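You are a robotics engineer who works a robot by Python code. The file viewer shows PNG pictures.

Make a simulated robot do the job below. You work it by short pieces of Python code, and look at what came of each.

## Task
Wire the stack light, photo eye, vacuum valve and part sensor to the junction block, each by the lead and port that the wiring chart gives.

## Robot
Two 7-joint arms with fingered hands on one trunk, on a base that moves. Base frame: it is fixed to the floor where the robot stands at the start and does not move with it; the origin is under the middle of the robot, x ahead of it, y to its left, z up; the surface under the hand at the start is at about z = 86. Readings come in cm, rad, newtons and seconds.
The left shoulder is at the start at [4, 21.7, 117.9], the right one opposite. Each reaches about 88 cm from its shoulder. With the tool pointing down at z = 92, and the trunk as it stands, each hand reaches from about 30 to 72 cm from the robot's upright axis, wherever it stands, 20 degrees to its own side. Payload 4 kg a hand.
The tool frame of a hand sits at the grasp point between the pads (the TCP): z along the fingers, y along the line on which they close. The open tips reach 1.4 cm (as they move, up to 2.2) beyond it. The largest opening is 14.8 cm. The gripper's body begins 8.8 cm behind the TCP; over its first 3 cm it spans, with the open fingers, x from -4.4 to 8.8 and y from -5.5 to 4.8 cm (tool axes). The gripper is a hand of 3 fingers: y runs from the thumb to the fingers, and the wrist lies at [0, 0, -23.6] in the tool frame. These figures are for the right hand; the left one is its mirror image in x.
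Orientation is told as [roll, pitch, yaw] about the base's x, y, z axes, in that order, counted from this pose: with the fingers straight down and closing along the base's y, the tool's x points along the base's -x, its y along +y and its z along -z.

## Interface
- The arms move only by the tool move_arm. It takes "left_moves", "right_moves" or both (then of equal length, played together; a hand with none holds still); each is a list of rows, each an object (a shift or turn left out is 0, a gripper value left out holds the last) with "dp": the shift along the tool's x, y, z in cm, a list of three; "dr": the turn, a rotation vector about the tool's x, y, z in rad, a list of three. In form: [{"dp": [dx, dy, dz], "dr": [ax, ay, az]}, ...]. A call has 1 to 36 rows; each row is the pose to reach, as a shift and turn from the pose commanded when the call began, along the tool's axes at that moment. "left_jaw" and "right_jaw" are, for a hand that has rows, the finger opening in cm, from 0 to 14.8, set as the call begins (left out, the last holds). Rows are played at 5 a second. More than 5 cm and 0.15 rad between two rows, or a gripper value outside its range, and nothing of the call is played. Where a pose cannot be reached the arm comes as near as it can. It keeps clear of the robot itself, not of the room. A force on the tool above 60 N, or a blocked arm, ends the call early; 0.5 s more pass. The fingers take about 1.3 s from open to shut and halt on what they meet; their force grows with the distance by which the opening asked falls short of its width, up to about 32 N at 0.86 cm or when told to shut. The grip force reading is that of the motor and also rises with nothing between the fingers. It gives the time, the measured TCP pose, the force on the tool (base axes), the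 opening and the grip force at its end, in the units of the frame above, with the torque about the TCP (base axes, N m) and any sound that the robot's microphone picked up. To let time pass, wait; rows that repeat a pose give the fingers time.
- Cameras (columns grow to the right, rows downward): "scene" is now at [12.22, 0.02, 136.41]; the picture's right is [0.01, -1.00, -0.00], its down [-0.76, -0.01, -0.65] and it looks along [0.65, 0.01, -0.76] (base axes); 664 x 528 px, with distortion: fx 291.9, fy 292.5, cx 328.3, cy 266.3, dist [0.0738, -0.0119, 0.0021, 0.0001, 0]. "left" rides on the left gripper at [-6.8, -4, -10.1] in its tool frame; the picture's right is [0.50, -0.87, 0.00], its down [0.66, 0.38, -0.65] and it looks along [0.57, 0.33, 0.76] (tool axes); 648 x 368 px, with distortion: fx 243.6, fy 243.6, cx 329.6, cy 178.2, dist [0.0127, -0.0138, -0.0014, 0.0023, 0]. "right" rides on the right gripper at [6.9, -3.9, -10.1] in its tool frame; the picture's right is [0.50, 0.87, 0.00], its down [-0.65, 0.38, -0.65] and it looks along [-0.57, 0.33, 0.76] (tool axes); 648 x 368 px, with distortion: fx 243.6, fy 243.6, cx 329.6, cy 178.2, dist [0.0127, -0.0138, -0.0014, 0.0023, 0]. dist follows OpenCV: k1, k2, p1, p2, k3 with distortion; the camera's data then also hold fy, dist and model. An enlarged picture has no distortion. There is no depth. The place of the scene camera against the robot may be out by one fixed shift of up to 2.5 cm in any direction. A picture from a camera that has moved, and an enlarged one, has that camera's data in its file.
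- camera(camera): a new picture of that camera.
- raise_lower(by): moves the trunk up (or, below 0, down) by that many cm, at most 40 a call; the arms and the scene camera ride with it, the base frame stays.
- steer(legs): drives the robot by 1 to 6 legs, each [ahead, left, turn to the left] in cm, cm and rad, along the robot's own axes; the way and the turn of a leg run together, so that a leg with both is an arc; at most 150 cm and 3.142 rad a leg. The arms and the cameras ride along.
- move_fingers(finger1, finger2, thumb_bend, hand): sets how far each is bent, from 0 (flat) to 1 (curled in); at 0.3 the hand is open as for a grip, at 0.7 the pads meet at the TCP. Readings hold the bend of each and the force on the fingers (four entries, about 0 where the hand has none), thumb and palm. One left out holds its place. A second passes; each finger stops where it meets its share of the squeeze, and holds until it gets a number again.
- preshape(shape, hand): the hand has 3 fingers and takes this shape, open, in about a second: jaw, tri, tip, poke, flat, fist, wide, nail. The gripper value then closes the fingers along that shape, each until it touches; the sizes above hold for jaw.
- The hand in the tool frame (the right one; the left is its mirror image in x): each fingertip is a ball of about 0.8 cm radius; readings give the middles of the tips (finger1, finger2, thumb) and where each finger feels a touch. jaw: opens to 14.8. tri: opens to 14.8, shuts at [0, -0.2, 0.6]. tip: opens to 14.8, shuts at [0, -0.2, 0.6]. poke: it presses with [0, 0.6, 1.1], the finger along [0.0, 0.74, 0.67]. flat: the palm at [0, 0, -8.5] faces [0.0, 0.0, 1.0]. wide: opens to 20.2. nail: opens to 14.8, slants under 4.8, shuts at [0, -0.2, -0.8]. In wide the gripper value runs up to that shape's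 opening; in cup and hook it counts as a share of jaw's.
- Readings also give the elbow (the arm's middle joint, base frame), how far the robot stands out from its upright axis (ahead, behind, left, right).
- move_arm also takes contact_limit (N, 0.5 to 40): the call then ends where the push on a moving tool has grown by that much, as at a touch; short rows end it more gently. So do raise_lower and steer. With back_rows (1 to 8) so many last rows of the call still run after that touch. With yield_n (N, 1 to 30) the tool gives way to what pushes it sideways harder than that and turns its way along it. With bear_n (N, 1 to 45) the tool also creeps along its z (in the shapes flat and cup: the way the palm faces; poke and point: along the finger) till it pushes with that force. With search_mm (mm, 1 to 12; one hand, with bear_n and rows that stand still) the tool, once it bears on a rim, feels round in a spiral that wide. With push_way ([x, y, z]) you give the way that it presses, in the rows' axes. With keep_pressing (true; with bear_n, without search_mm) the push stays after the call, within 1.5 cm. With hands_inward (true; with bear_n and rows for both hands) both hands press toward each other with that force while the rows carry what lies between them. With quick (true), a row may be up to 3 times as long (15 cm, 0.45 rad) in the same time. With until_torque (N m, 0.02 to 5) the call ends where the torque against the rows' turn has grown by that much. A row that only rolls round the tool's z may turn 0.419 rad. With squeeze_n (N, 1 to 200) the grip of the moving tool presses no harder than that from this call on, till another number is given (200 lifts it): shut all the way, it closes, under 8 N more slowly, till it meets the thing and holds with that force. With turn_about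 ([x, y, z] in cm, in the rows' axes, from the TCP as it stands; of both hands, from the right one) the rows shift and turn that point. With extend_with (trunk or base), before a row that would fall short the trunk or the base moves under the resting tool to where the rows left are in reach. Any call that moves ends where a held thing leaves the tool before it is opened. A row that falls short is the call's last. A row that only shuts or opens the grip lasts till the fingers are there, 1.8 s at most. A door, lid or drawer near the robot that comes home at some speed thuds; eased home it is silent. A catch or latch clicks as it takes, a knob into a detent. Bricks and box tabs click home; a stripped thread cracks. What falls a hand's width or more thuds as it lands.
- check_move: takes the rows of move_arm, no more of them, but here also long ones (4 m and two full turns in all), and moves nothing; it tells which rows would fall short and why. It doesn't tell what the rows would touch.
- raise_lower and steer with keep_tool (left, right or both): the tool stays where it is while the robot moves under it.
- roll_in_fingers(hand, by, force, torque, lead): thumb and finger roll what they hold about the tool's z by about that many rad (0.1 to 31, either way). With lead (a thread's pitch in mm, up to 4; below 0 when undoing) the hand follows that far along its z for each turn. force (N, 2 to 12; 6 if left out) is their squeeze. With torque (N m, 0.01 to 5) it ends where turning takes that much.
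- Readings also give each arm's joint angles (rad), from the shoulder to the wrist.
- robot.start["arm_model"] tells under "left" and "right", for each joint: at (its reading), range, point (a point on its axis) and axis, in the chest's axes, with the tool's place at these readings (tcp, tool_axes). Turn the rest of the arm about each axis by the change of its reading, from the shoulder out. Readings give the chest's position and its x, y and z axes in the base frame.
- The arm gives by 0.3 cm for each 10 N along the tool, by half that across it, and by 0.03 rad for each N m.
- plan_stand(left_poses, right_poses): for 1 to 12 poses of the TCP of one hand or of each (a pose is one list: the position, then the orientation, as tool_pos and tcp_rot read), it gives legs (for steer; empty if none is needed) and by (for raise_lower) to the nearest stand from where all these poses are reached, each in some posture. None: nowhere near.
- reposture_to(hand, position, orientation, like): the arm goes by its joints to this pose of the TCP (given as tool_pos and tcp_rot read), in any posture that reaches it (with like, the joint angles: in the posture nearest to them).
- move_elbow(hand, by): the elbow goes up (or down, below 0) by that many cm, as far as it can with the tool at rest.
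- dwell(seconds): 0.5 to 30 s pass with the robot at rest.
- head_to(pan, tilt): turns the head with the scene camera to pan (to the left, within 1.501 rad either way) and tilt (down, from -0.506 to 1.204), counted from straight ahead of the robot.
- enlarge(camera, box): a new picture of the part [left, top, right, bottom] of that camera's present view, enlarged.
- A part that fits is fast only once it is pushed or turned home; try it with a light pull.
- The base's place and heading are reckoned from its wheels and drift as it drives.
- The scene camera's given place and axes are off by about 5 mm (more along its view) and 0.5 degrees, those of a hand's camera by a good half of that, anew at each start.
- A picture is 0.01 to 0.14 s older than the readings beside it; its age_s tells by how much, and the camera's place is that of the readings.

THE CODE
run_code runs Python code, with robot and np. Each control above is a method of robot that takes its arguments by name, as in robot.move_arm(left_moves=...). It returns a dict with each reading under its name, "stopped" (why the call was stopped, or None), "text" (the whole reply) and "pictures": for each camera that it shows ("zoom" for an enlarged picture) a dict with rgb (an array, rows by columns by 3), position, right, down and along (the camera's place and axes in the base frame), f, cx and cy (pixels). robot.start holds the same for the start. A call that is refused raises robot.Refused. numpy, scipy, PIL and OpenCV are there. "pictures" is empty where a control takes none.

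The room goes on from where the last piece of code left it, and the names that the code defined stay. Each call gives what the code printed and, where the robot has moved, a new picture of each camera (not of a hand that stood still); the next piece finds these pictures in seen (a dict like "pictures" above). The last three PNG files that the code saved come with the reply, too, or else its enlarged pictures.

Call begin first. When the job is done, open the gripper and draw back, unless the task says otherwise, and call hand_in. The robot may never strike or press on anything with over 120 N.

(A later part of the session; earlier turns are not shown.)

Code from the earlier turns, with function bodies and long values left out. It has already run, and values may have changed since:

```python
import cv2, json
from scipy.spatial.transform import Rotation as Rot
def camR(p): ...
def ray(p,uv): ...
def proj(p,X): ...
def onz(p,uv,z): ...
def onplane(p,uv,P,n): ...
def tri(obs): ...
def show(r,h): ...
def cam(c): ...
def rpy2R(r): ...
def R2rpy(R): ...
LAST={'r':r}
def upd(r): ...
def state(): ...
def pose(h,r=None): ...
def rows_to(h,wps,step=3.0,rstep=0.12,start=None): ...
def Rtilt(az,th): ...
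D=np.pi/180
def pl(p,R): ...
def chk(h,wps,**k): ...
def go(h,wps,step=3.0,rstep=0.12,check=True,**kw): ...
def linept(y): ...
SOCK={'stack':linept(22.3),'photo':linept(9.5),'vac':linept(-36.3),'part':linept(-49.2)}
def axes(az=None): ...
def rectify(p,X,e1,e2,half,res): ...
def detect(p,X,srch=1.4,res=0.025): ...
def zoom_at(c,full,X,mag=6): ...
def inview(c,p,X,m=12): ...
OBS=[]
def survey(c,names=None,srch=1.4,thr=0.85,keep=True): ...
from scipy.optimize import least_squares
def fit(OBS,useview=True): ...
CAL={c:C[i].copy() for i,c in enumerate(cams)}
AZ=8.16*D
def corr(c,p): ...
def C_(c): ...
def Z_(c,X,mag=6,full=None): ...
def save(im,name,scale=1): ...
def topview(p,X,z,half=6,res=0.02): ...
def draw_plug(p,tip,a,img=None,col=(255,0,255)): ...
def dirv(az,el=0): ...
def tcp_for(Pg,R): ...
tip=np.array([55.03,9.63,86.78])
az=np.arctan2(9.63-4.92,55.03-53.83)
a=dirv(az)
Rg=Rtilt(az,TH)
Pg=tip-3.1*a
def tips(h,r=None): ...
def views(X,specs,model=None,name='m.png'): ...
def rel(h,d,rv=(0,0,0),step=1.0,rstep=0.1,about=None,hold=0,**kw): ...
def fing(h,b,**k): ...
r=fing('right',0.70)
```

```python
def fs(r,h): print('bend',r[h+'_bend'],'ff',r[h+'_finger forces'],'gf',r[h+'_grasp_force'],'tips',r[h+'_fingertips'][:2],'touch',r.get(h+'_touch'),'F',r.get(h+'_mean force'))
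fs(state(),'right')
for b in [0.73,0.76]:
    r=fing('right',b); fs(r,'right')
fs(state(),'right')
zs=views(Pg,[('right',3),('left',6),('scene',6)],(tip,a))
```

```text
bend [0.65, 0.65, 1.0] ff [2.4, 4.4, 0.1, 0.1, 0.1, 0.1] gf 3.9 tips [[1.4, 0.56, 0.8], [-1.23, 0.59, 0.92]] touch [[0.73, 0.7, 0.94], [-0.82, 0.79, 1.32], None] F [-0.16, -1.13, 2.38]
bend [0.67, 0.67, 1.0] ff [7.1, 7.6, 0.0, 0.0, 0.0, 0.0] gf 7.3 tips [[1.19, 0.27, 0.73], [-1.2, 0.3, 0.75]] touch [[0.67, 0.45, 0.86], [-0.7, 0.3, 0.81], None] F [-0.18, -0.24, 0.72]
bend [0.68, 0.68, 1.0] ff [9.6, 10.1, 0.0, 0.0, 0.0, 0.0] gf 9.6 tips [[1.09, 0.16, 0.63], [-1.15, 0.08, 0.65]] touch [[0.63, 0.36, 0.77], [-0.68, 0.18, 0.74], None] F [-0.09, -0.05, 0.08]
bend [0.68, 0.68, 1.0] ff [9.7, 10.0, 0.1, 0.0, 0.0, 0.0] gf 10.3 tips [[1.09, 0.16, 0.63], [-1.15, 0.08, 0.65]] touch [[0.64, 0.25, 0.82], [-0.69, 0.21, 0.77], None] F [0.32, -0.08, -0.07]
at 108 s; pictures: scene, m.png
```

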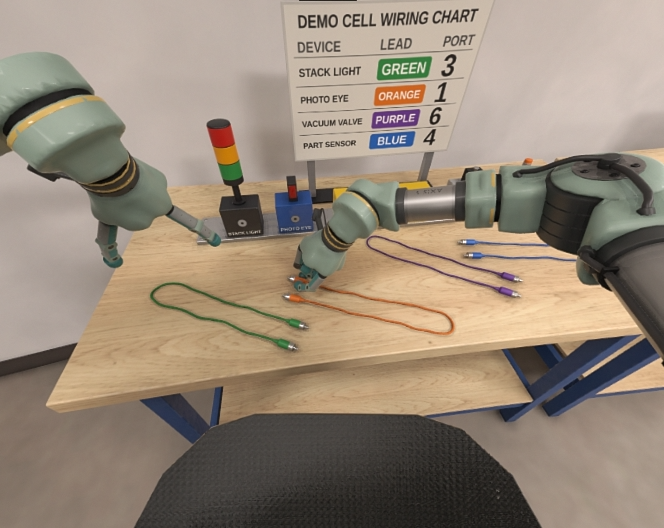

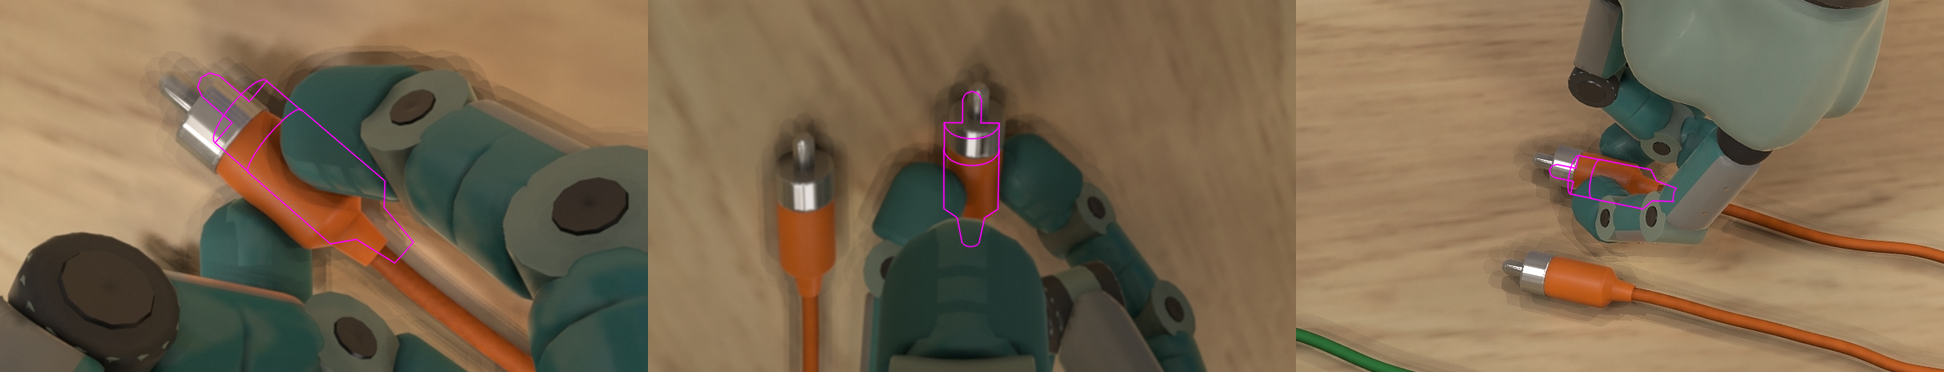

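```python
from scipy.ndimage import map_coordinates, gaussian_filter
REF={'orange':(0.65,0.27,0.08),'green':(0.2,0.57,0.23),'blue':(0.14,0.29,0.57),'purple':(0.37,0.18,0.45)}
def contour_pts(p,tip,a):
    "model edge samples: 3D point, 3D point a bit outside, kind (0 colour, 1 metal)"
    v=tip-2.5*a-p['position']; e1=np.cross(a,v); e1/=np.linalg.norm(e1); e2=np.cross(a,e1)
    if e2@v>0: e2=-e2
    out=[]
    for sg in (1,-1):
        for s in np.linspace(2.0,3.7,9): out.append((s,0.75,sg,0,0,0))
        for s in np.linspace(4.35,4.85,4): out.append((s,0.38-(s-4.15)/0.8*0.13,sg,0,0,0))
        for s in np.linspace(1.1,1.75,4): out.append((s,0.74,sg,0,0,1))
        for s in np.linspace(0.3,0.55,3): out.append((s,0.25,sg,0,0,1))
    for t in np.linspace(0.35,np.pi-0.35,11): out.append((1.85,0.75,np.cos(t),np.sin(t),1,0))
    out=np.array(out); return out,e1,e2
def pts3(m,tip,a,p):
    v=tip-2.5*a-p['position']; e1=np.cross(a,v); e1/=np.linalg.norm(e1); e2=np.cross(a,e1)
    if e2@v>0: e2=-e2
    rad=np.outer(m[:,2],e1)+np.outer(m[:,3],e2)
    P=tip-np.outer(m[:,0],a)+m[:,1:2]*rad
    tang=np.where(m[:,4:5]>0,np.cross(a,rad),a[None,:]); outw=np.where(m[:,4:5]>0,a[None,:],rad)
    return P,tang,outw
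def fitplug(zs,tip,a,color,prior=None,wins=(0.45,0.3,0.2,0.12,0.08,0.06),verbose=True):
    x=np.r_[tip,np.arctan2(a[1],a[0]),np.arcsin(a[2])]; x0=x.copy(); ref=np.array(REF[color]); pre=[]
    for z in zs:
        im=gaussian_filter(z['rgb'].astype(float),(1,1,0)); ch=im/(im.sum(2,keepdims=True)+1e-6)
        fg=(ch[...,0]<0.27)&(np.abs(ch[...,1]-ch[...,2])<0.075)&(ch[...,1]>0.33)
        pre.append((im,np.linalg.norm(ch-ref,axis=2),fg.astype(float)))
    for w in wins:
        data=[]
        for z,(im,dist,fg) in zip(zs,pre):
            tp,aa=x[:3],dirv(x[3],x[4]); m,_,_=contour_pts(z,tp,aa); P,T,O=pts3(m,tp,aa,z)
            uv=proj(z,P); t=proj(z,P+0.01*T)-uv; t/=np.linalg.norm(t,axis=1,keepdims=True); n=np.c_[t[:,1],-t[:,0]]
            n*=np.sign(((proj(z,P+0.01*O)-uv)*n).sum(1))[:,None]
            sc=z['f']/((tp-2.5*aa-z['position'])@z['along']); k=max(3,int(w*sc)); ss=np.arange(-k-4,k+5,0.5); keep=[];tg=[];wt=[]
            for i in range(len(m)):
                if m[i,5]>0 and w>0.13: continue
                xy=uv[i]+ss[:,None]*n[i]
                if xy.min()<0 or xy[:,0].max()>im.shape[1]-1 or xy[:,1].max()>im.shape[0]-1: continue
                co=[xy[:,1],xy[:,0]]; f=map_coordinates(fg,co,order=1)
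                if m[i,5]==0:
                    d=map_coordinates(dist,co,order=1); g=np.gradient(np.minimum(d,0.3)); ins=np.r_[d[:7],d[:-7]]; g=g*(ins<0.13)
                    thr=0.004
                else:
                    c=np.array([map_coordinates(im[...,j],co,order=1) for j in range(3)]); g=np.linalg.norm(np.gradient(c,axis=1),axis=0); thr=3.0
                g[:8]=0; g[-8:]=0; j=g.argmax()
                if g[j]<thr or j in (8,len(g)-9): continue
                if f[max(0,j-8):j+9].max()>0.5: continue
                keep.append(i); tg.append(uv[i]+ss[j]*n[i]); wt.append(1.0 if m[i,5]==0 else 0.6)
            if keep: data.append((z,m[keep],np.array(tg),n[keep],np.array(wt),sc))
        def res(x):
            out=[]
            for z,m,tg,n,wt,sc in data:
                P,_,_=pts3(m,x[:3],dirv(x[3],x[4]),z); out+=list(((proj(z,P).reshape(-1,2)-tg)*n).sum(1)*wt/sc/0.025)
            pr=prior or (1.0,0.3)
            return np.r_[out,(x[:3]-x0[:3])/pr[0],(x[3:]-x0[3:])/pr[1]]
        s=least_squares(res,x,loss='cauchy' if w<0.25 else 'soft_l1'); x=s.x
    if verbose: print('fit tip',x[:3],'az %.1f el %.1f'%(x[3]/D,x[4]/D),'n',[len(d[1]) for d in data],'med',np.round(np.median(np.abs(res(x)[:-5]))*0.025,3))
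    return x[:3],dirv(x[3],x[4])
def overlay(zs,model,name='m.png',marks=()):
    ims=[]
    for z in zs:
        im=draw_plug(z,*model) if model else z['rgb'].copy()
        for X in marks:
            u,v=proj(z,X); cv2.drawMarker(im,(int(round(u)),int(round(v))),(255,0,0),cv2.MARKER_CROSS,9,1)
        ims.append(im[:372,:648] if z['cam']!='scene' else im[78:450,:648])
    H=min(i.shape[0] for i in ims); save(np.hstack([i[:H] for i in ims]),name)
r=rel('right',[0,0,4],step=0.8); fs(state(),'right')
tipg=tip+[0,0,4.35]+0.35*a; ag=dirv(az,5*D)
zs=[Z_(c,tipg-2.3*ag,m) for c,m in [('right',3.5),('left',6),('scene',6)]]
t1,a1=fitplug(zs,tipg,ag,'orange'); overlay(zs,(t1,a1))
p,R=pose('right'); print('in tool',R.T@(t1-p),R.T@a1)
```

```text
bend [0.68, 0.68, 1.0] ff [9.7, 10.1, 0.1, 0.0, 0.1, 0.0] gf 10.6 tips [[1.09, 0.16, 0.63], [-1.15, 0.08, 0.65]] touch [[0.62, 0.3, 0.8], [-0.66, 0.12, 0.63], None] F [0.25, -0.01, -0.26]
fit tip [55.111 10.179 91.333] az 75.4 el 4.3 n [34, 16, 29] med 0.012
in tool [-0.119 -2.593  2.199] [ 0.005 -0.902  0.432]
at 110 s; pictures: scene, right, m.png
```

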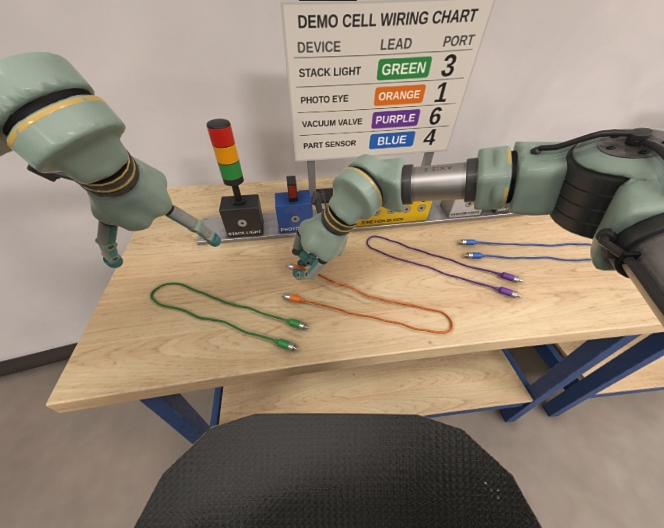

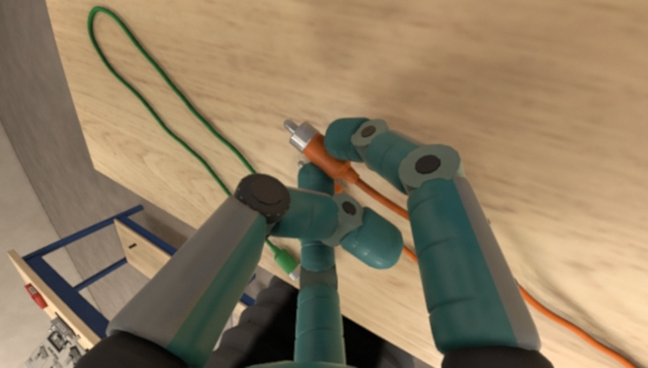

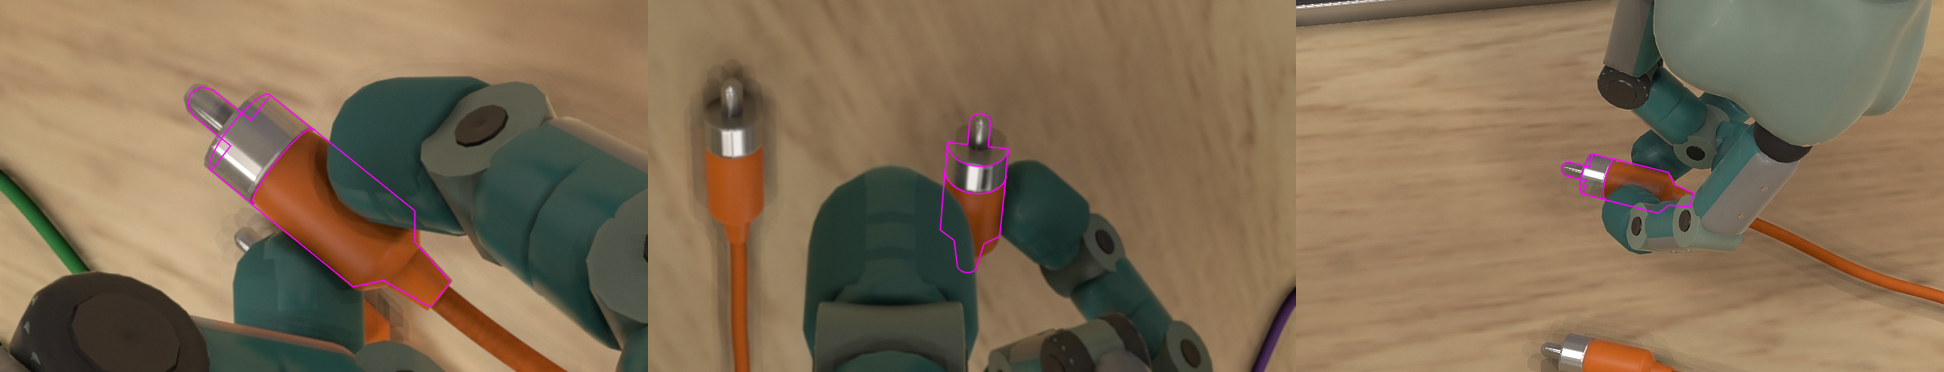

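```python
HC={}
for h in ['right','left']:
    os_=[o for o in OBS if o['c']==h]; Ps=[];Rs=[]
    for o in os_:
        p,R=o['tool']; k=CAL[h]; Ps.append(R.T@(o['pos']+o['R']@k[3:6]-p)); Rs.append(R.T@o['R']@Rot.from_rotvec(k[:3]).as_matrix())
    HC[h]=(np.mean(Ps,0),Rot.from_matrix(Rs).mean().as_matrix()); print(h,HC[h][0],np.std(Ps,0))
def align(a,b):
    a=a/np.linalg.norm(a); b=b/np.linalg.norm(b); c=np.cross(a,b); s=np.linalg.norm(c)
    return np.zeros(3) if s<1e-9 else c/s*np.arctan2(s,a@b)
def look_pose(h,cp,X,pix,Rn):
    v=HC[h][1]@np.array([(pix[0]-329.6)/243.6,(pix[1]-178.2)/243.6,1]); R=Rot.from_rotvec(align(Rn@v,np.array(X)-cp)).as_matrix()@Rn
    return np.array(cp)-R@HC[h][0],R
def desc(h,p,R): print(h,'tcp',p,'z',R[:,2],'wrist',p-23.6*R[:,2],'cam',p+R@HC[h][0])
def intool(h,z,tip,a):
    "plug pose in the tool frame, via the hand's own camera"
    Rc=camR(z); R=Rc@HC[h][1].T; p=z['position']-R@HC[h][0]; return R.T@(tip-p),R.T@a
HELD={'right':intool('right',zs[0],t1,a1)}; print(HELD)
def ins_pose(h,n,back,roll=0):
    tt,at=HELD[h]; A,l,u=axes(); R=Rtilt(AZ,30*D); R=Rot.from_rotvec(align(R@at,A)).as_matrix()@R
    R=Rot.from_rotvec(A*roll).as_matrix()@R
    return SOCK[n]-back*A-R@tt,R
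r=upd(robot.move_fingers(hand='left',thumb_bend=1.0)); r=fing('left',0.6)
lp=look_pose('left',np.array([58,26,107.]),SOCK['p1'],(330,70),Rtilt(0,30*D)); desc('left',*lp)
print(chk('left',[lp]))
ip=ins_pose('right','p1',4); desc('right',*ip)
print(chk('right',[(ip[0]+[-3,0,3],ip[1]),ip,ins_pose('right','p1',-1.5)]))
```

```text
right [ 6.601 -3.499 -9.946] [0.05  0.093 0.087]
left [-6.629 -3.828 -9.97 ] [0.084 0.059 0.095]
{'right': (array([-0.093, -2.417,  2.094]), array([ 0.006, -0.901,  0.434]))}
left tcp [ 59.476  14.024 103.478] z [ 0.608 -0.607 -0.511] wrist [ 45.118  28.356 115.536] cam [ 58.  26. 107.]
every row is in reach
left fingertips at the last pose, as now bent (base frame): [[59.5, 15.2, 101.0], [58.3, 11.7, 103.7], [54.9, 16.0, 104.0]]
right tcp [65.868 -4.603 92.459] z [ 0.429  0.064 -0.901] wrist [ 55.749  -6.119 113.726] cam [ 65.697 -11.305 102.938]
every row is in reach
right fingertips at the last pose, as now bent (base frame): [[71.5, -4.9, 91.8], [71.2, -2.6, 91.9], [67.1, -4.4, 94.8]]
at 114 s; pictures: scene, left
```

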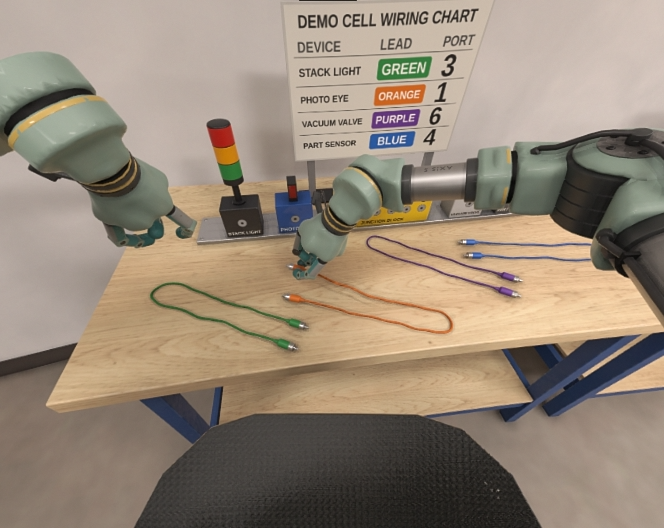

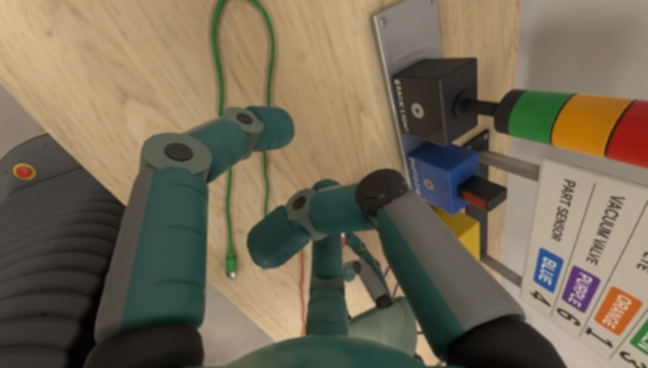

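```python
r=go('right',[(ip[0]+[-3,0,2],ip[1]),ip],step=1.5,rstep=0.08); fs(r,'right')
r=go('left',lp); state()
def sock_rel(n,zs):
    "triangulate the socket in these very pictures"
    obs=[];scs=[]
    for z in zs:
        Y,sc,im=detect(z,SOCK[n],0.6); scs.append(round(float(sc),2))
        if sc>0.85: obs.append((z,Y))
    return obs,scs
def measure(h,n,color,specs=None,name='m.png',prior=(0.5,0.15)):
    o='left' if h=='right' else 'right'
    p,R=pose(h); tt,at=HELD[h]; tg=p+R@tt; ag=R@at
    mid=(SOCK[n]+tg-4*ag)/2
    zs=[Z_(c,mid,m) for c,m in (specs or [(h,3),(o,6)])]
    # register each picture to the socket, so that only relative errors remain
    A,l,u=axes(); info=[]
    for z in zs:
        Y,sc,im=detect(z,SOCK[n],0.6); d=SOCK[n]-Y; v=SOCK[n]-z['position']; v/=np.linalg.norm(v); d-=v*(d@v)
        info.append((z['cam'],round(float(sc),2),np.round(d,2)))
        if sc>0.88: z['position']=z['position']+d
    t,a_=fitplug(zs,tg,ag,color,prior=prior); overlay(zs,(t,a_),name,[SOCK[n]])
    HELD[h]=intool(h,[z for z in zs if z['cam']==h][0],t,a_)
    e=t-SOCK[n]; print(info); print('tip rel socket: along %.2f left %.2f up %.2f | yaw err %.1f el %.1f'%(e@A,e@l,e@u,(np.arctan2(a_[1],a_[0])-AZ)/D,np.arcsin(a_[2])/D),'| in tool',*HELD[h])
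    return t,a_
t,a1=measure('right','p1','orange')
```

```text
bend [0.68, 0.68, 1.0] ff [9.6, 10.0, 0.0, 0.0, 0.1, 0.0] gf 9.9 tips [[1.09, 0.16, 0.63], [-1.15, 0.08, 0.65]] touch [[0.65, 0.34, 0.81], [-0.71, 0.19, 0.69], None] F None
fit tip [68.831 -4.053 91.681] az 7.3 el 2.0 n [35, 25] med 0.009
[('right', 0.97, array([-0.02, -0.07, -0.06])), ('left', 0.96, array([ 0.09,  0.07, -0.05]))]
tip rel socket: along -4.07 left 0.01 up 0.06 | yaw err -0.9 el 2.0 | in tool [-0.025 -2.492  2.   ] [ 0.02  -0.915  0.402]
at 121 s; pictures: scene, right, left, m.png
```

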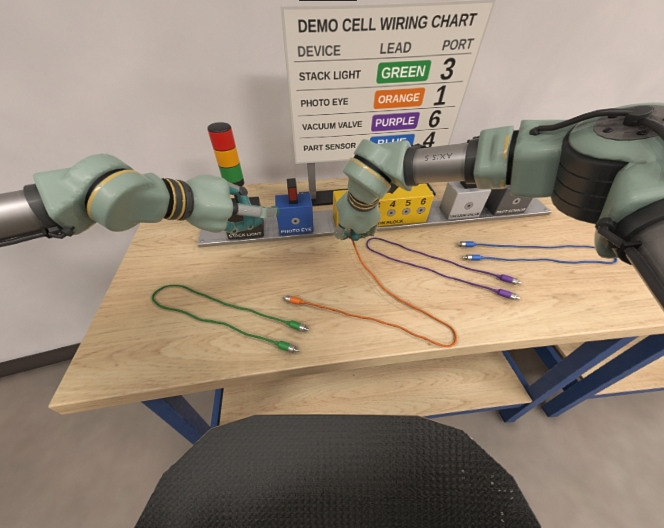

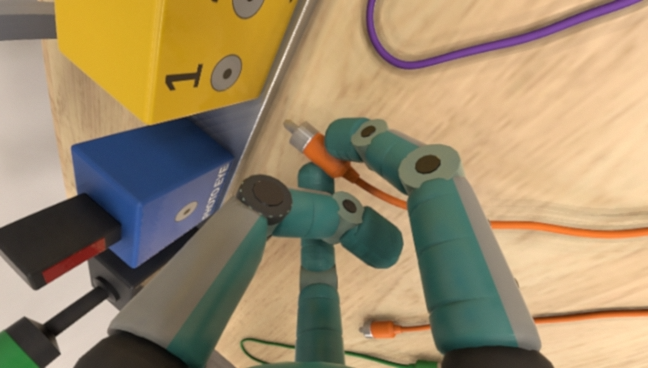

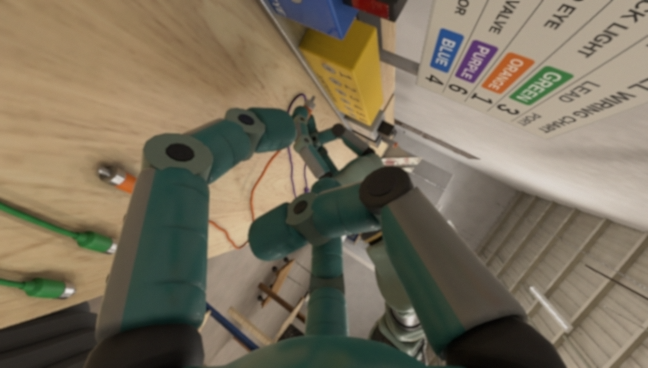

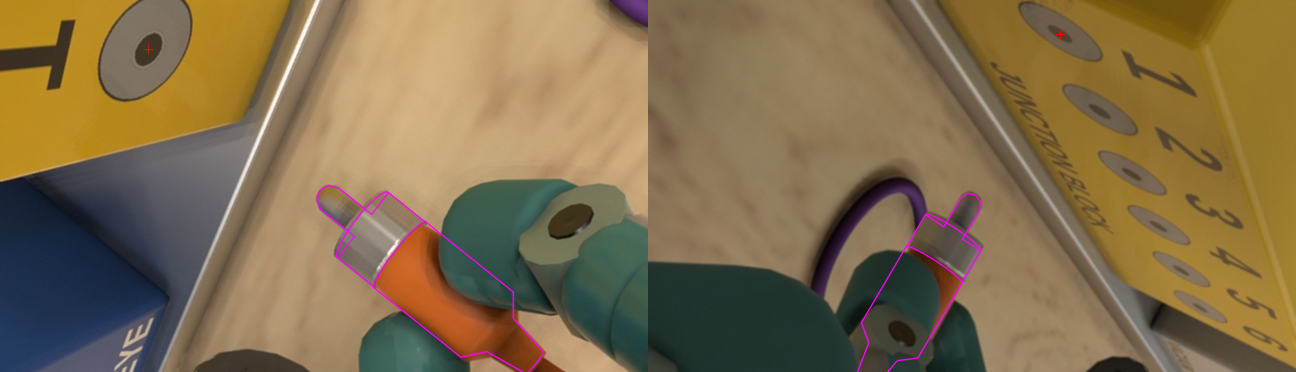

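```python
for b in [0.78,0.80]:
    r=fing('right',b); fs(r,'right')
fs(state(),'right')
t,a1=measure('right','p1','orange')
```

```text
bend [0.68, 0.69, 1.0] ff [11.3, 11.5, 0.1, 0.0, 0.1, 0.0] gf 10.8 tips [[1.33, 0.11, 0.55], [-1.12, -0.02, 0.5]] touch [[0.8, 0.07, 0.68], [-0.58, 0.11, 0.62], None] F [-0.07, 0.1, -0.28]
bend [0.68, 0.7, 1.0] ff [12.2, 12.3, 0.1, 0.0, 0.0, 0.1] gf 12.4 tips [[1.23, 0.02, 0.56], [-1.08, -0.1, 0.42]] touch [[0.82, 0.14, 0.63], [-0.62, -0.04, 0.54], None] F [0.07, 0.17, -0.16]
bend [0.68, 0.7, 1.0] ff [12.2, 12.1, 0.0, 0.0, 0.0, 0.1] gf 12.1 tips [[1.23, 0.02, 0.56], [-1.08, -0.1, 0.42]] touch [[0.75, 0.13, 0.68], [-0.59, 0.01, 0.42], None] F [-0.12, 0.16, -0.04]
fit tip [68.942 -4.064 91.995] az 7.4 el 4.5 n [35, 27] med 0.01
[('right', 0.97, array([-0.02, -0.07, -0.06])), ('left', 0.96, array([ 0.08,  0.07, -0.04]))]
tip rel socket: along -3.97 left -0.01 up 0.38 | yaw err -0.8 el 4.5 | in tool [ 0.005 -2.731  1.769] [ 0.019 -0.932  0.361]
at 123 s; pictures: scene, m.png
```

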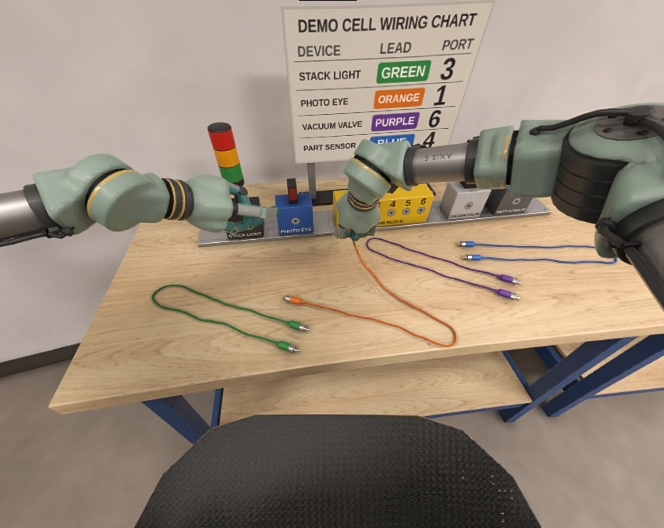

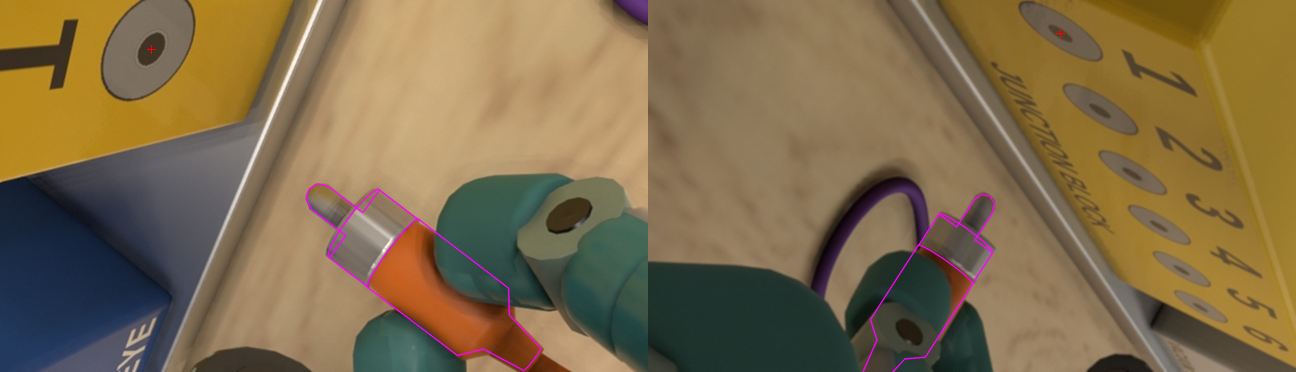

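```python
def approach(h,n,t,a_,back,off=(0,0),**kw):
    A,l,u=axes(); d=SOCK[n]-back*A+off[0]*l+off[1]*u-t
    return rel(h,d,align(a_,A),about=HELD[h][0],step=kw.pop('step',0.5),rstep=0.03,hold=2,**kw)
r=approach('right','p1',t,a1,0.7,contact_limit=3); fs(r,'right')
t,a1=measure('right','p1','orange',[('right',4),('left',6)])
```

```text
bend [0.68, 0.7, 1.0] ff [12.1, 12.1, 0.1, 0.0, 0.1, 0.0] gf 12.1 tips [[1.23, 0.02, 0.56], [-1.08, -0.1, 0.42]] touch [[0.81, 0.11, 0.72], [-0.6, 0.0, 0.47], None] F [0.34, -0.12, -0.02]
fit tip [72.192 -3.501 91.649] az 8.9 el -1.6 n [35, 23] med 0.012
[('right', 0.94, array([-0.1 , -0.06, -0.06])), ('left', 0.97, array([ 0.08,  0.06, -0.05]))]
tip rel socket: along -0.67 left 0.08 up 0.03 | yaw err 0.8 el -1.6 | in tool [-0.013 -2.693  1.788] [ 0.009 -0.923  0.385]
at 126 s; pictures: scene, right, m.png
```

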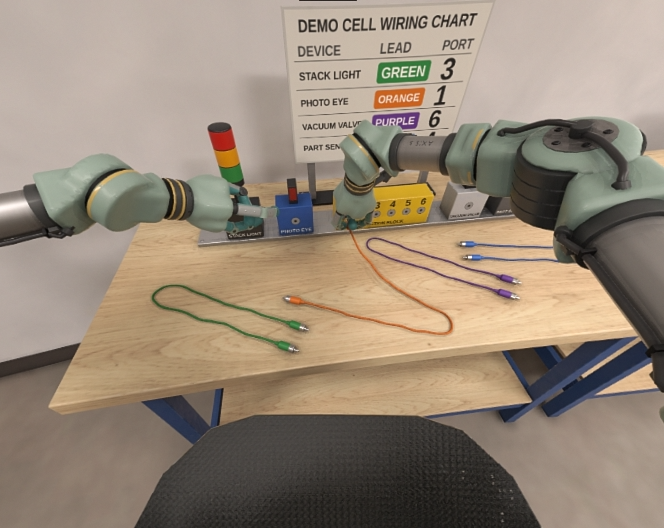

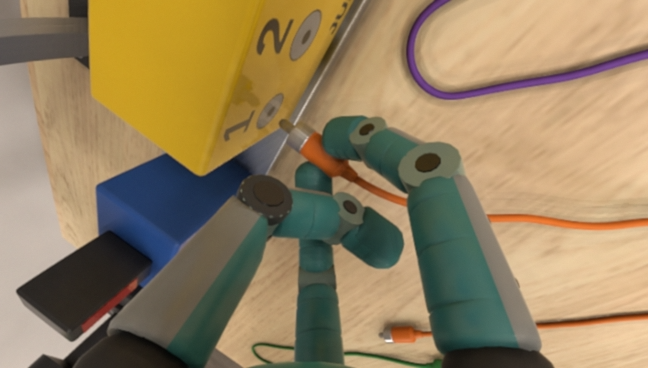

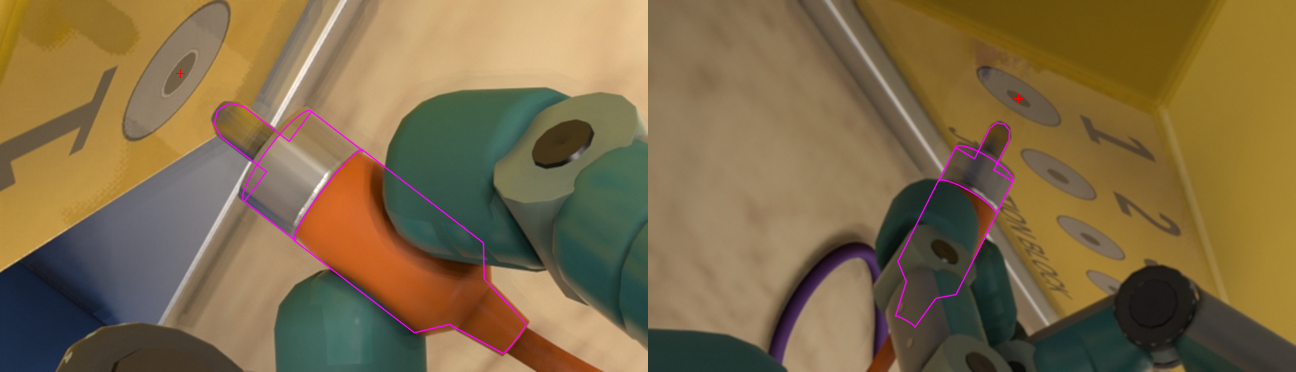

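```python
A,l,u=axes()
def ft(r,h):
    F=np.array(r.get(h+'_mean force') or r[h+'_force']); A,l,u=axes(); p=np.array(r[h+'_tool_pos'])
    snd=[x for x in r['text'].split('\n') if 'sound' in x.lower() or 'click' in x.lower() or 'heard' in x.lower()]
    print('F a,l,u',np.round([F@A,F@l,F@u],1),'p a,l,u',np.round([p@A,p@l,p@u],2),'ff',r[h+'_finger forces'][:2],'tips',r[h+'_fingertips'][:2],snd)
r=rel('right',0.3*A-0.07*l-0.02*u,step=0.15,hold=2,contact_limit=3); ft(r,'right')
for i in range(3):
    r=rel('right',0.3*A,step=0.1,hold=3,contact_limit=4); ft(r,'right')
    if r['stopped']: break
t,a1=measure('right','p1','orange',[('right',4),('left',6)])
```

```text
F a,l,u [-0.1 -0.2  0.3] p a,l,u [ 68.2  -13.77  92.28] ff [12.1, 12.2] tips [[1.23, 0.02, 0.56], [-1.08, -0.1, 0.42]] []
F a,l,u [-0.1 -0.2 -0.7] p a,l,u [ 68.4  -13.97  92.32] ff [12.0, 12.2] tips [[1.23, 0.02, 0.56], [-1.08, -0.1, 0.42]] []
F a,l,u [-2.2 -0.1 -0.1] p a,l,u [ 68.68 -13.97  92.33] ff [12.2, 12.2] tips [[1.36, 0.13, 0.53], [-1.1, -0.04, 0.38]] []
F a,l,u [-4.9 -0.   0.6] p a,l,u [ 69.04 -13.85  92.27] ff [12.1, 12.5] tips [[1.36, 0.13, 0.53], [-1.15, 0.1, 0.38]] []
fit tip [72.942 -3.173 91.166] az 17.6 el -13.0 n [30, 8] med 0.011
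[('right', 0.66, array([-0.07, -0.02, -0.02])), ('left', 0.58, array([ 0.08,  0.07, -0.05]))]
tip rel socket: along 0.12 left 0.30 up -0.45 | yaw err 9.5 el -13.0 | in tool [-0.341 -2.197  2.053] [-0.137 -0.82   0.556]
at 132 s; pictures: scene, right, m.png
```

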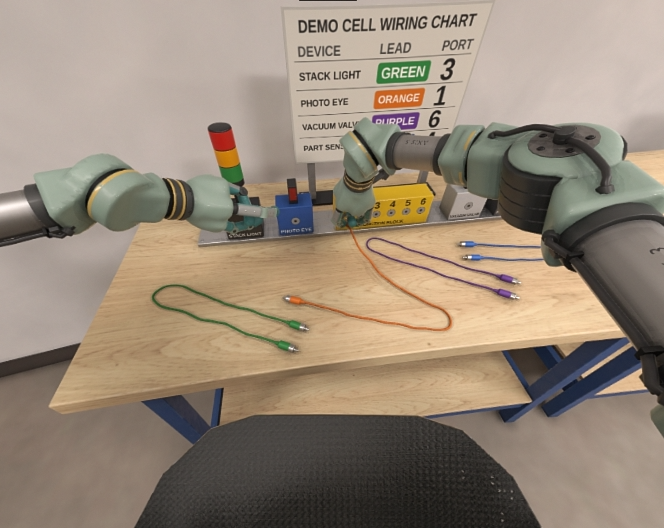

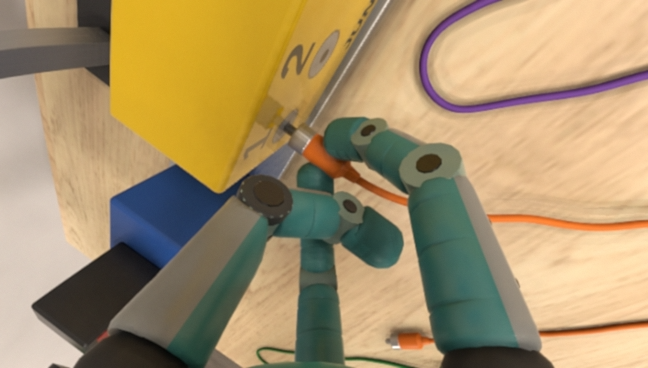

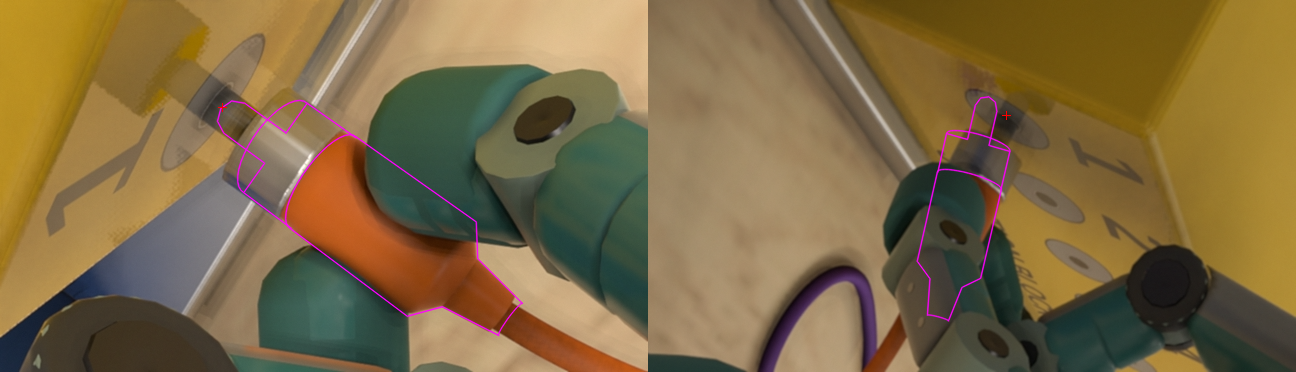

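```python
HELD['right']=(np.array([-0.013,-2.693,1.788]),np.array([0.009,-0.923,0.385]))
def raw(X,specs,name='m.png',crop=None):
    ims=[];zs=[]
    for c,m in specs:
        z=Z_(c,X,min(m,6)); zs.append(z); im=z['rgb']
        if m>6:
            k=m/6; u_,v_=proj(z,X); M=np.array([[k,0,324-k*u_],[0,k,186-k*v_]]); im=cv2.warpAffine(im,M,(648,372),flags=cv2.INTER_CUBIC)
        elif c=='scene': im=im[78:450,:648]
        im=cv2.resize(im,(648,372)) if im.shape[:2]!=(372,648) else im
        im=np.clip(255*(im/255.)**0.75,0,255).astype(np.uint8); ims.append(im)
    save(np.hstack(ims),name); return zs
zs=raw(SOCK['p1']-0.8*A,[('right',8),('left',14)])
```

```text
at 132 s; pictures: m.png
```

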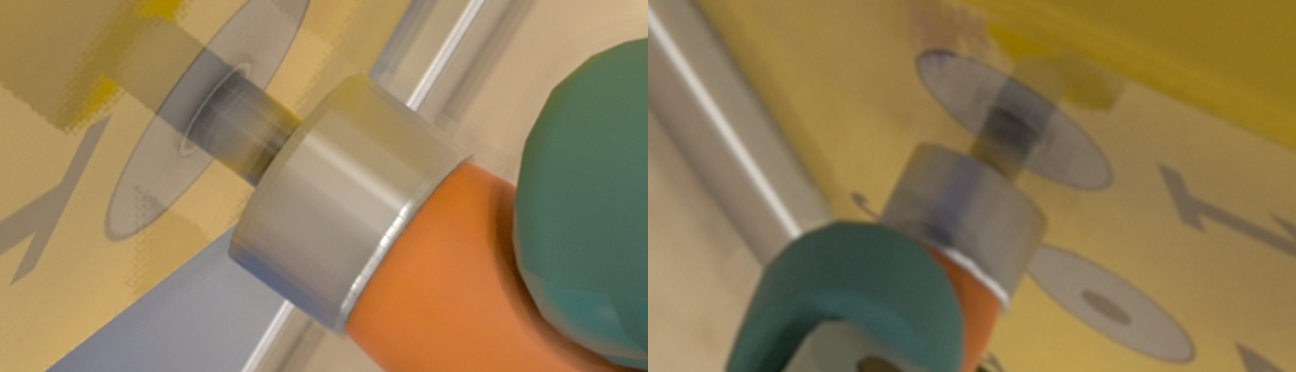

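```python
for i in range(5):
    r=rel('right',0.2*A,step=0.1,hold=3); ft(r,'right')
    F=np.array(r['right_mean force'])@A
    if r['stopped'] or F<-11: break
print(r['text'][:300])
zs=raw(SOCK['p1']-0.8*A,[('right',6),('left',14)])
```

```text
F a,l,u [-6.  -0.3  0.5] p a,l,u [ 69.   -13.84  92.24] ff [12.3, 12.7] tips [[1.29, 0.16, 0.59], [-1.15, 0.1, 0.38]] []
F a,l,u [-7.9 -0.1  0.8] p a,l,u [ 69.23 -13.89  92.36] ff [12.6, 12.8] tips [[1.26, 0.37, 0.63], [-1.07, 0.22, 0.52]] []
F a,l,u [-8.6 -0.   0.9] p a,l,u [ 69.27 -13.88  92.42] ff [12.8, 12.7] tips [[1.34, 0.41, 0.65], [-1.04, 0.21, 0.48]] []
F a,l,u [-10.2   0.3   0.9] p a,l,u [ 69.51 -13.86  92.4 ] ff [12.7, 12.7] tips [[1.37, 0.53, 0.63], [-1.04, 0.21, 0.48]] []
F a,l,u [-11.2   0.1   1.4] p a,l,u [ 69.68 -13.83  92.33] ff [12.9, 12.7] tips [[1.25, 0.55, 0.57], [-1.08, 0.4, 0.53]] []
clock: 137.6
left_tool_pos: [59.43, 13.9, 103.61]
left_tcp_rot: [-0.884, 0.637, 1.242]
left_force: [-1.1, -0.5, 0.1]
left_mean force: [0.11, -0.09, 0.12]
left_ft_torque: [0.02, -0.01, 0.0]
left_grip_width: 3.69
left_grasp_force: 0.0
left_shape: fingers
left_bend: [0.6, 0.6, 1.0]
left_finger forces:
at 138 s; pictures: scene, right, m.png
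```

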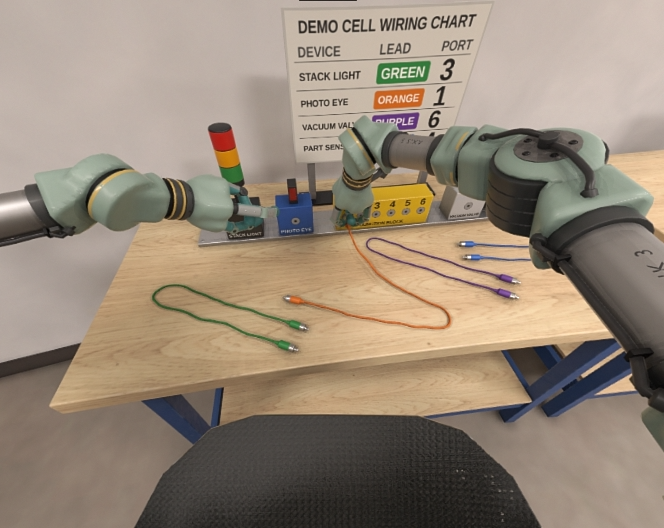

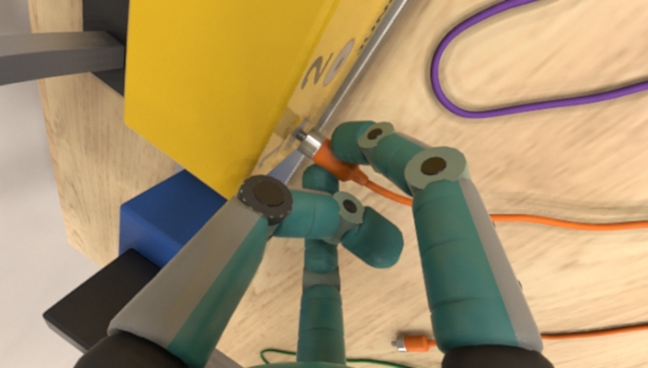

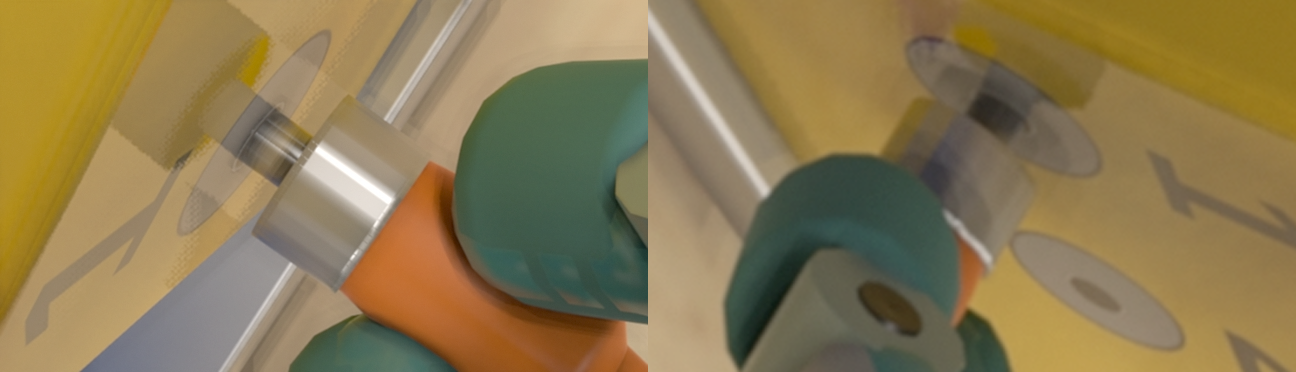

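```python
for i in range(5):
    r=rel('right',0.2*A+0.05*u*(i<3),step=0.1,hold=3); ft(r,'right')
    F=np.array(r['right_mean force'])@A
    if r['stopped'] or F<-15.5: break
print([k for k in r.keys() if not k.startswith(('left','right'))])
zs=raw(SOCK['p1']-0.8*A,[('right',6),('left',14)])
```

```text
F a,l,u [-11.8  -0.5   0.9] p a,l,u [ 69.89 -13.87  92.36] ff [12.9, 12.4] tips [[1.24, 0.69, 0.62], [-1.08, 0.4, 0.53]] []
F a,l,u [-12.7  -0.5   2.6] p a,l,u [ 69.93 -13.77  92.5 ] ff [13.4, 12.5] tips [[1.24, 0.69, 0.62], [-1.08, 0.4, 0.53]] []
F a,l,u [-11.7  -0.6   2.2] p a,l,u [ 70.26 -13.8   92.44] ff [12.7, 12.1] tips [[1.22, 0.83, 0.51], [-1.08, 0.4, 0.53]] []
F a,l,u [-12.   -0.6   2.7] p a,l,u [ 70.49 -13.66  92.62] ff [12.6, 12.6] tips [[1.22, 0.83, 0.51], [-1.08, 0.4, 0.53]] []
F a,l,u [-12.2  -0.2   3.7] p a,l,u [ 70.74 -13.83  92.67] ff [12.9, 13.1] tips [[1.22, 0.83, 0.51], [-1.08, 0.4, 0.53]] []
['stopped', 'text', 'clock', 'trunk travel left (down, up)', 'robot x, y, heading', 'stands out', 'chest position', 'chest axes', 'head pan, tilt', 'pictures']
at 144 s; pictures: scene, right, m.png
```

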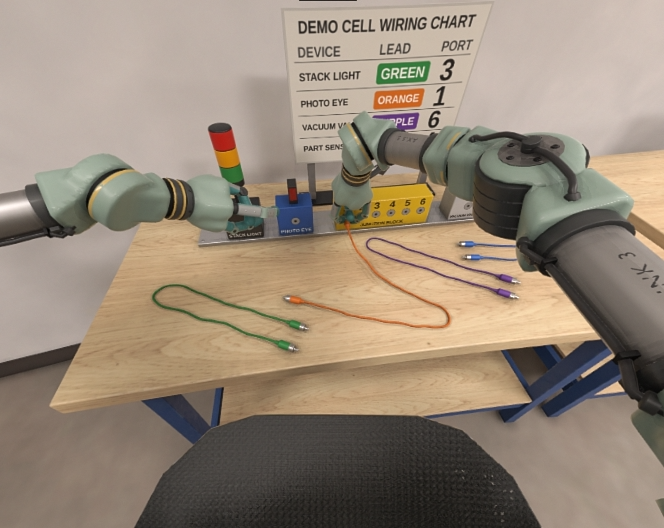

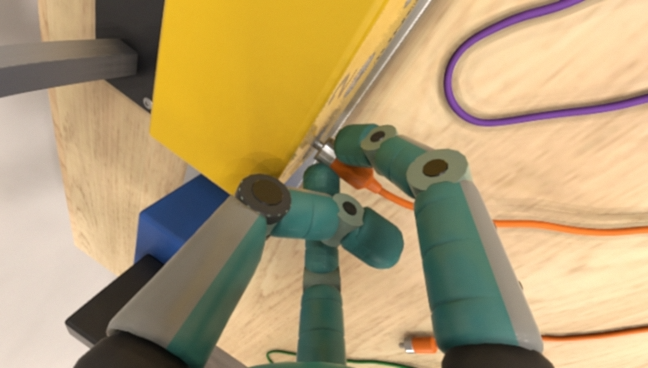

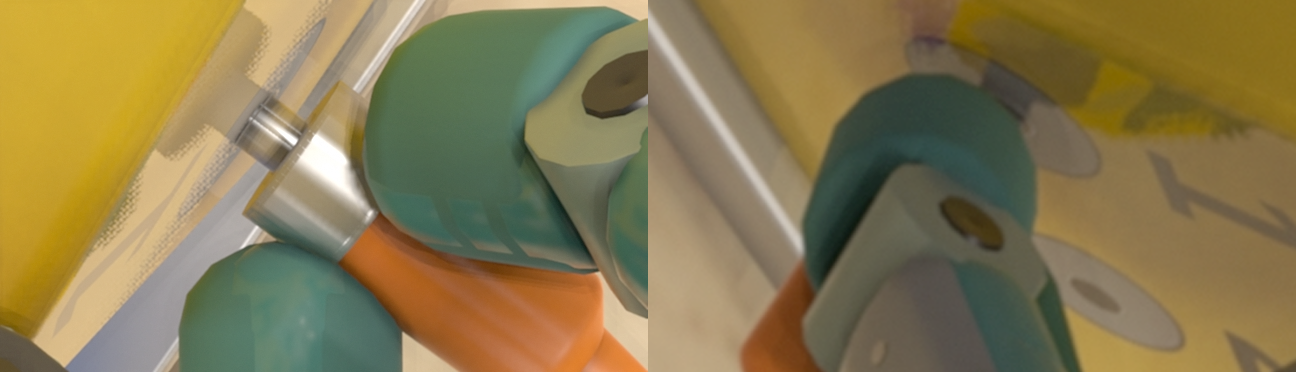

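```python
zs=[Z_('right',SOCK['p1']-2*A,4),Z_('left',SOCK['p1']-2*A,6)]
t,a1=fitplug(zs,SOCK['p1']+0.5*A,dirv(AZ,8*D),'orange',prior=(0.15,0.3)); overlay(zs,(t,a1),'a.png',[SOCK['p1']]); e=t-SOCK['p1']; print(e@A,e@l,e@u)
for i in range(5):
    r=rel('right',-0.25*A,step=0.125,hold=3); ft(r,'right')
    F=np.array(r['right_mean force'])@A
    if F>-1.5: break
zs=raw(SOCK['p1']-1.5*A,[('right',5),('left',10)])
```

```text
fit tip [73.471 -3.474 91.626] az 5.5 el 6.7 n [24, 13] med 0.008
0.6003647812160431 -0.07294204772235034 0.006546437118103654
F a,l,u [-9.  -0.3  2.5] p a,l,u [ 70.57 -13.83  92.62] ff [11.6, 12.3] tips [[1.28, 0.75, 0.57], [-1.16, 0.32, 0.52]] []
F a,l,u [-5.4 -0.5  0.8] p a,l,u [ 70.38 -13.8   92.5 ] ff [10.9, 12.4] tips [[1.1, 0.51, 0.6], [-1.1, 0.17, 0.4]] []
F a,l,u [-3.6 -0.7  0.6] p a,l,u [ 70.42 -13.92  92.54] ff [11.1, 11.7] tips [[1.1, 0.51, 0.6], [-1.11, 0.09, 0.42]] []
F a,l,u [ 0.  -0.4 -1. ] p a,l,u [ 70.15 -13.8   92.48] ff [10.4, 10.9] tips [[1.1, 0.19, 0.53], [-1.09, -0.14, 0.42]] []
at 150 s; pictures: scene, right, a.png, m.png
```

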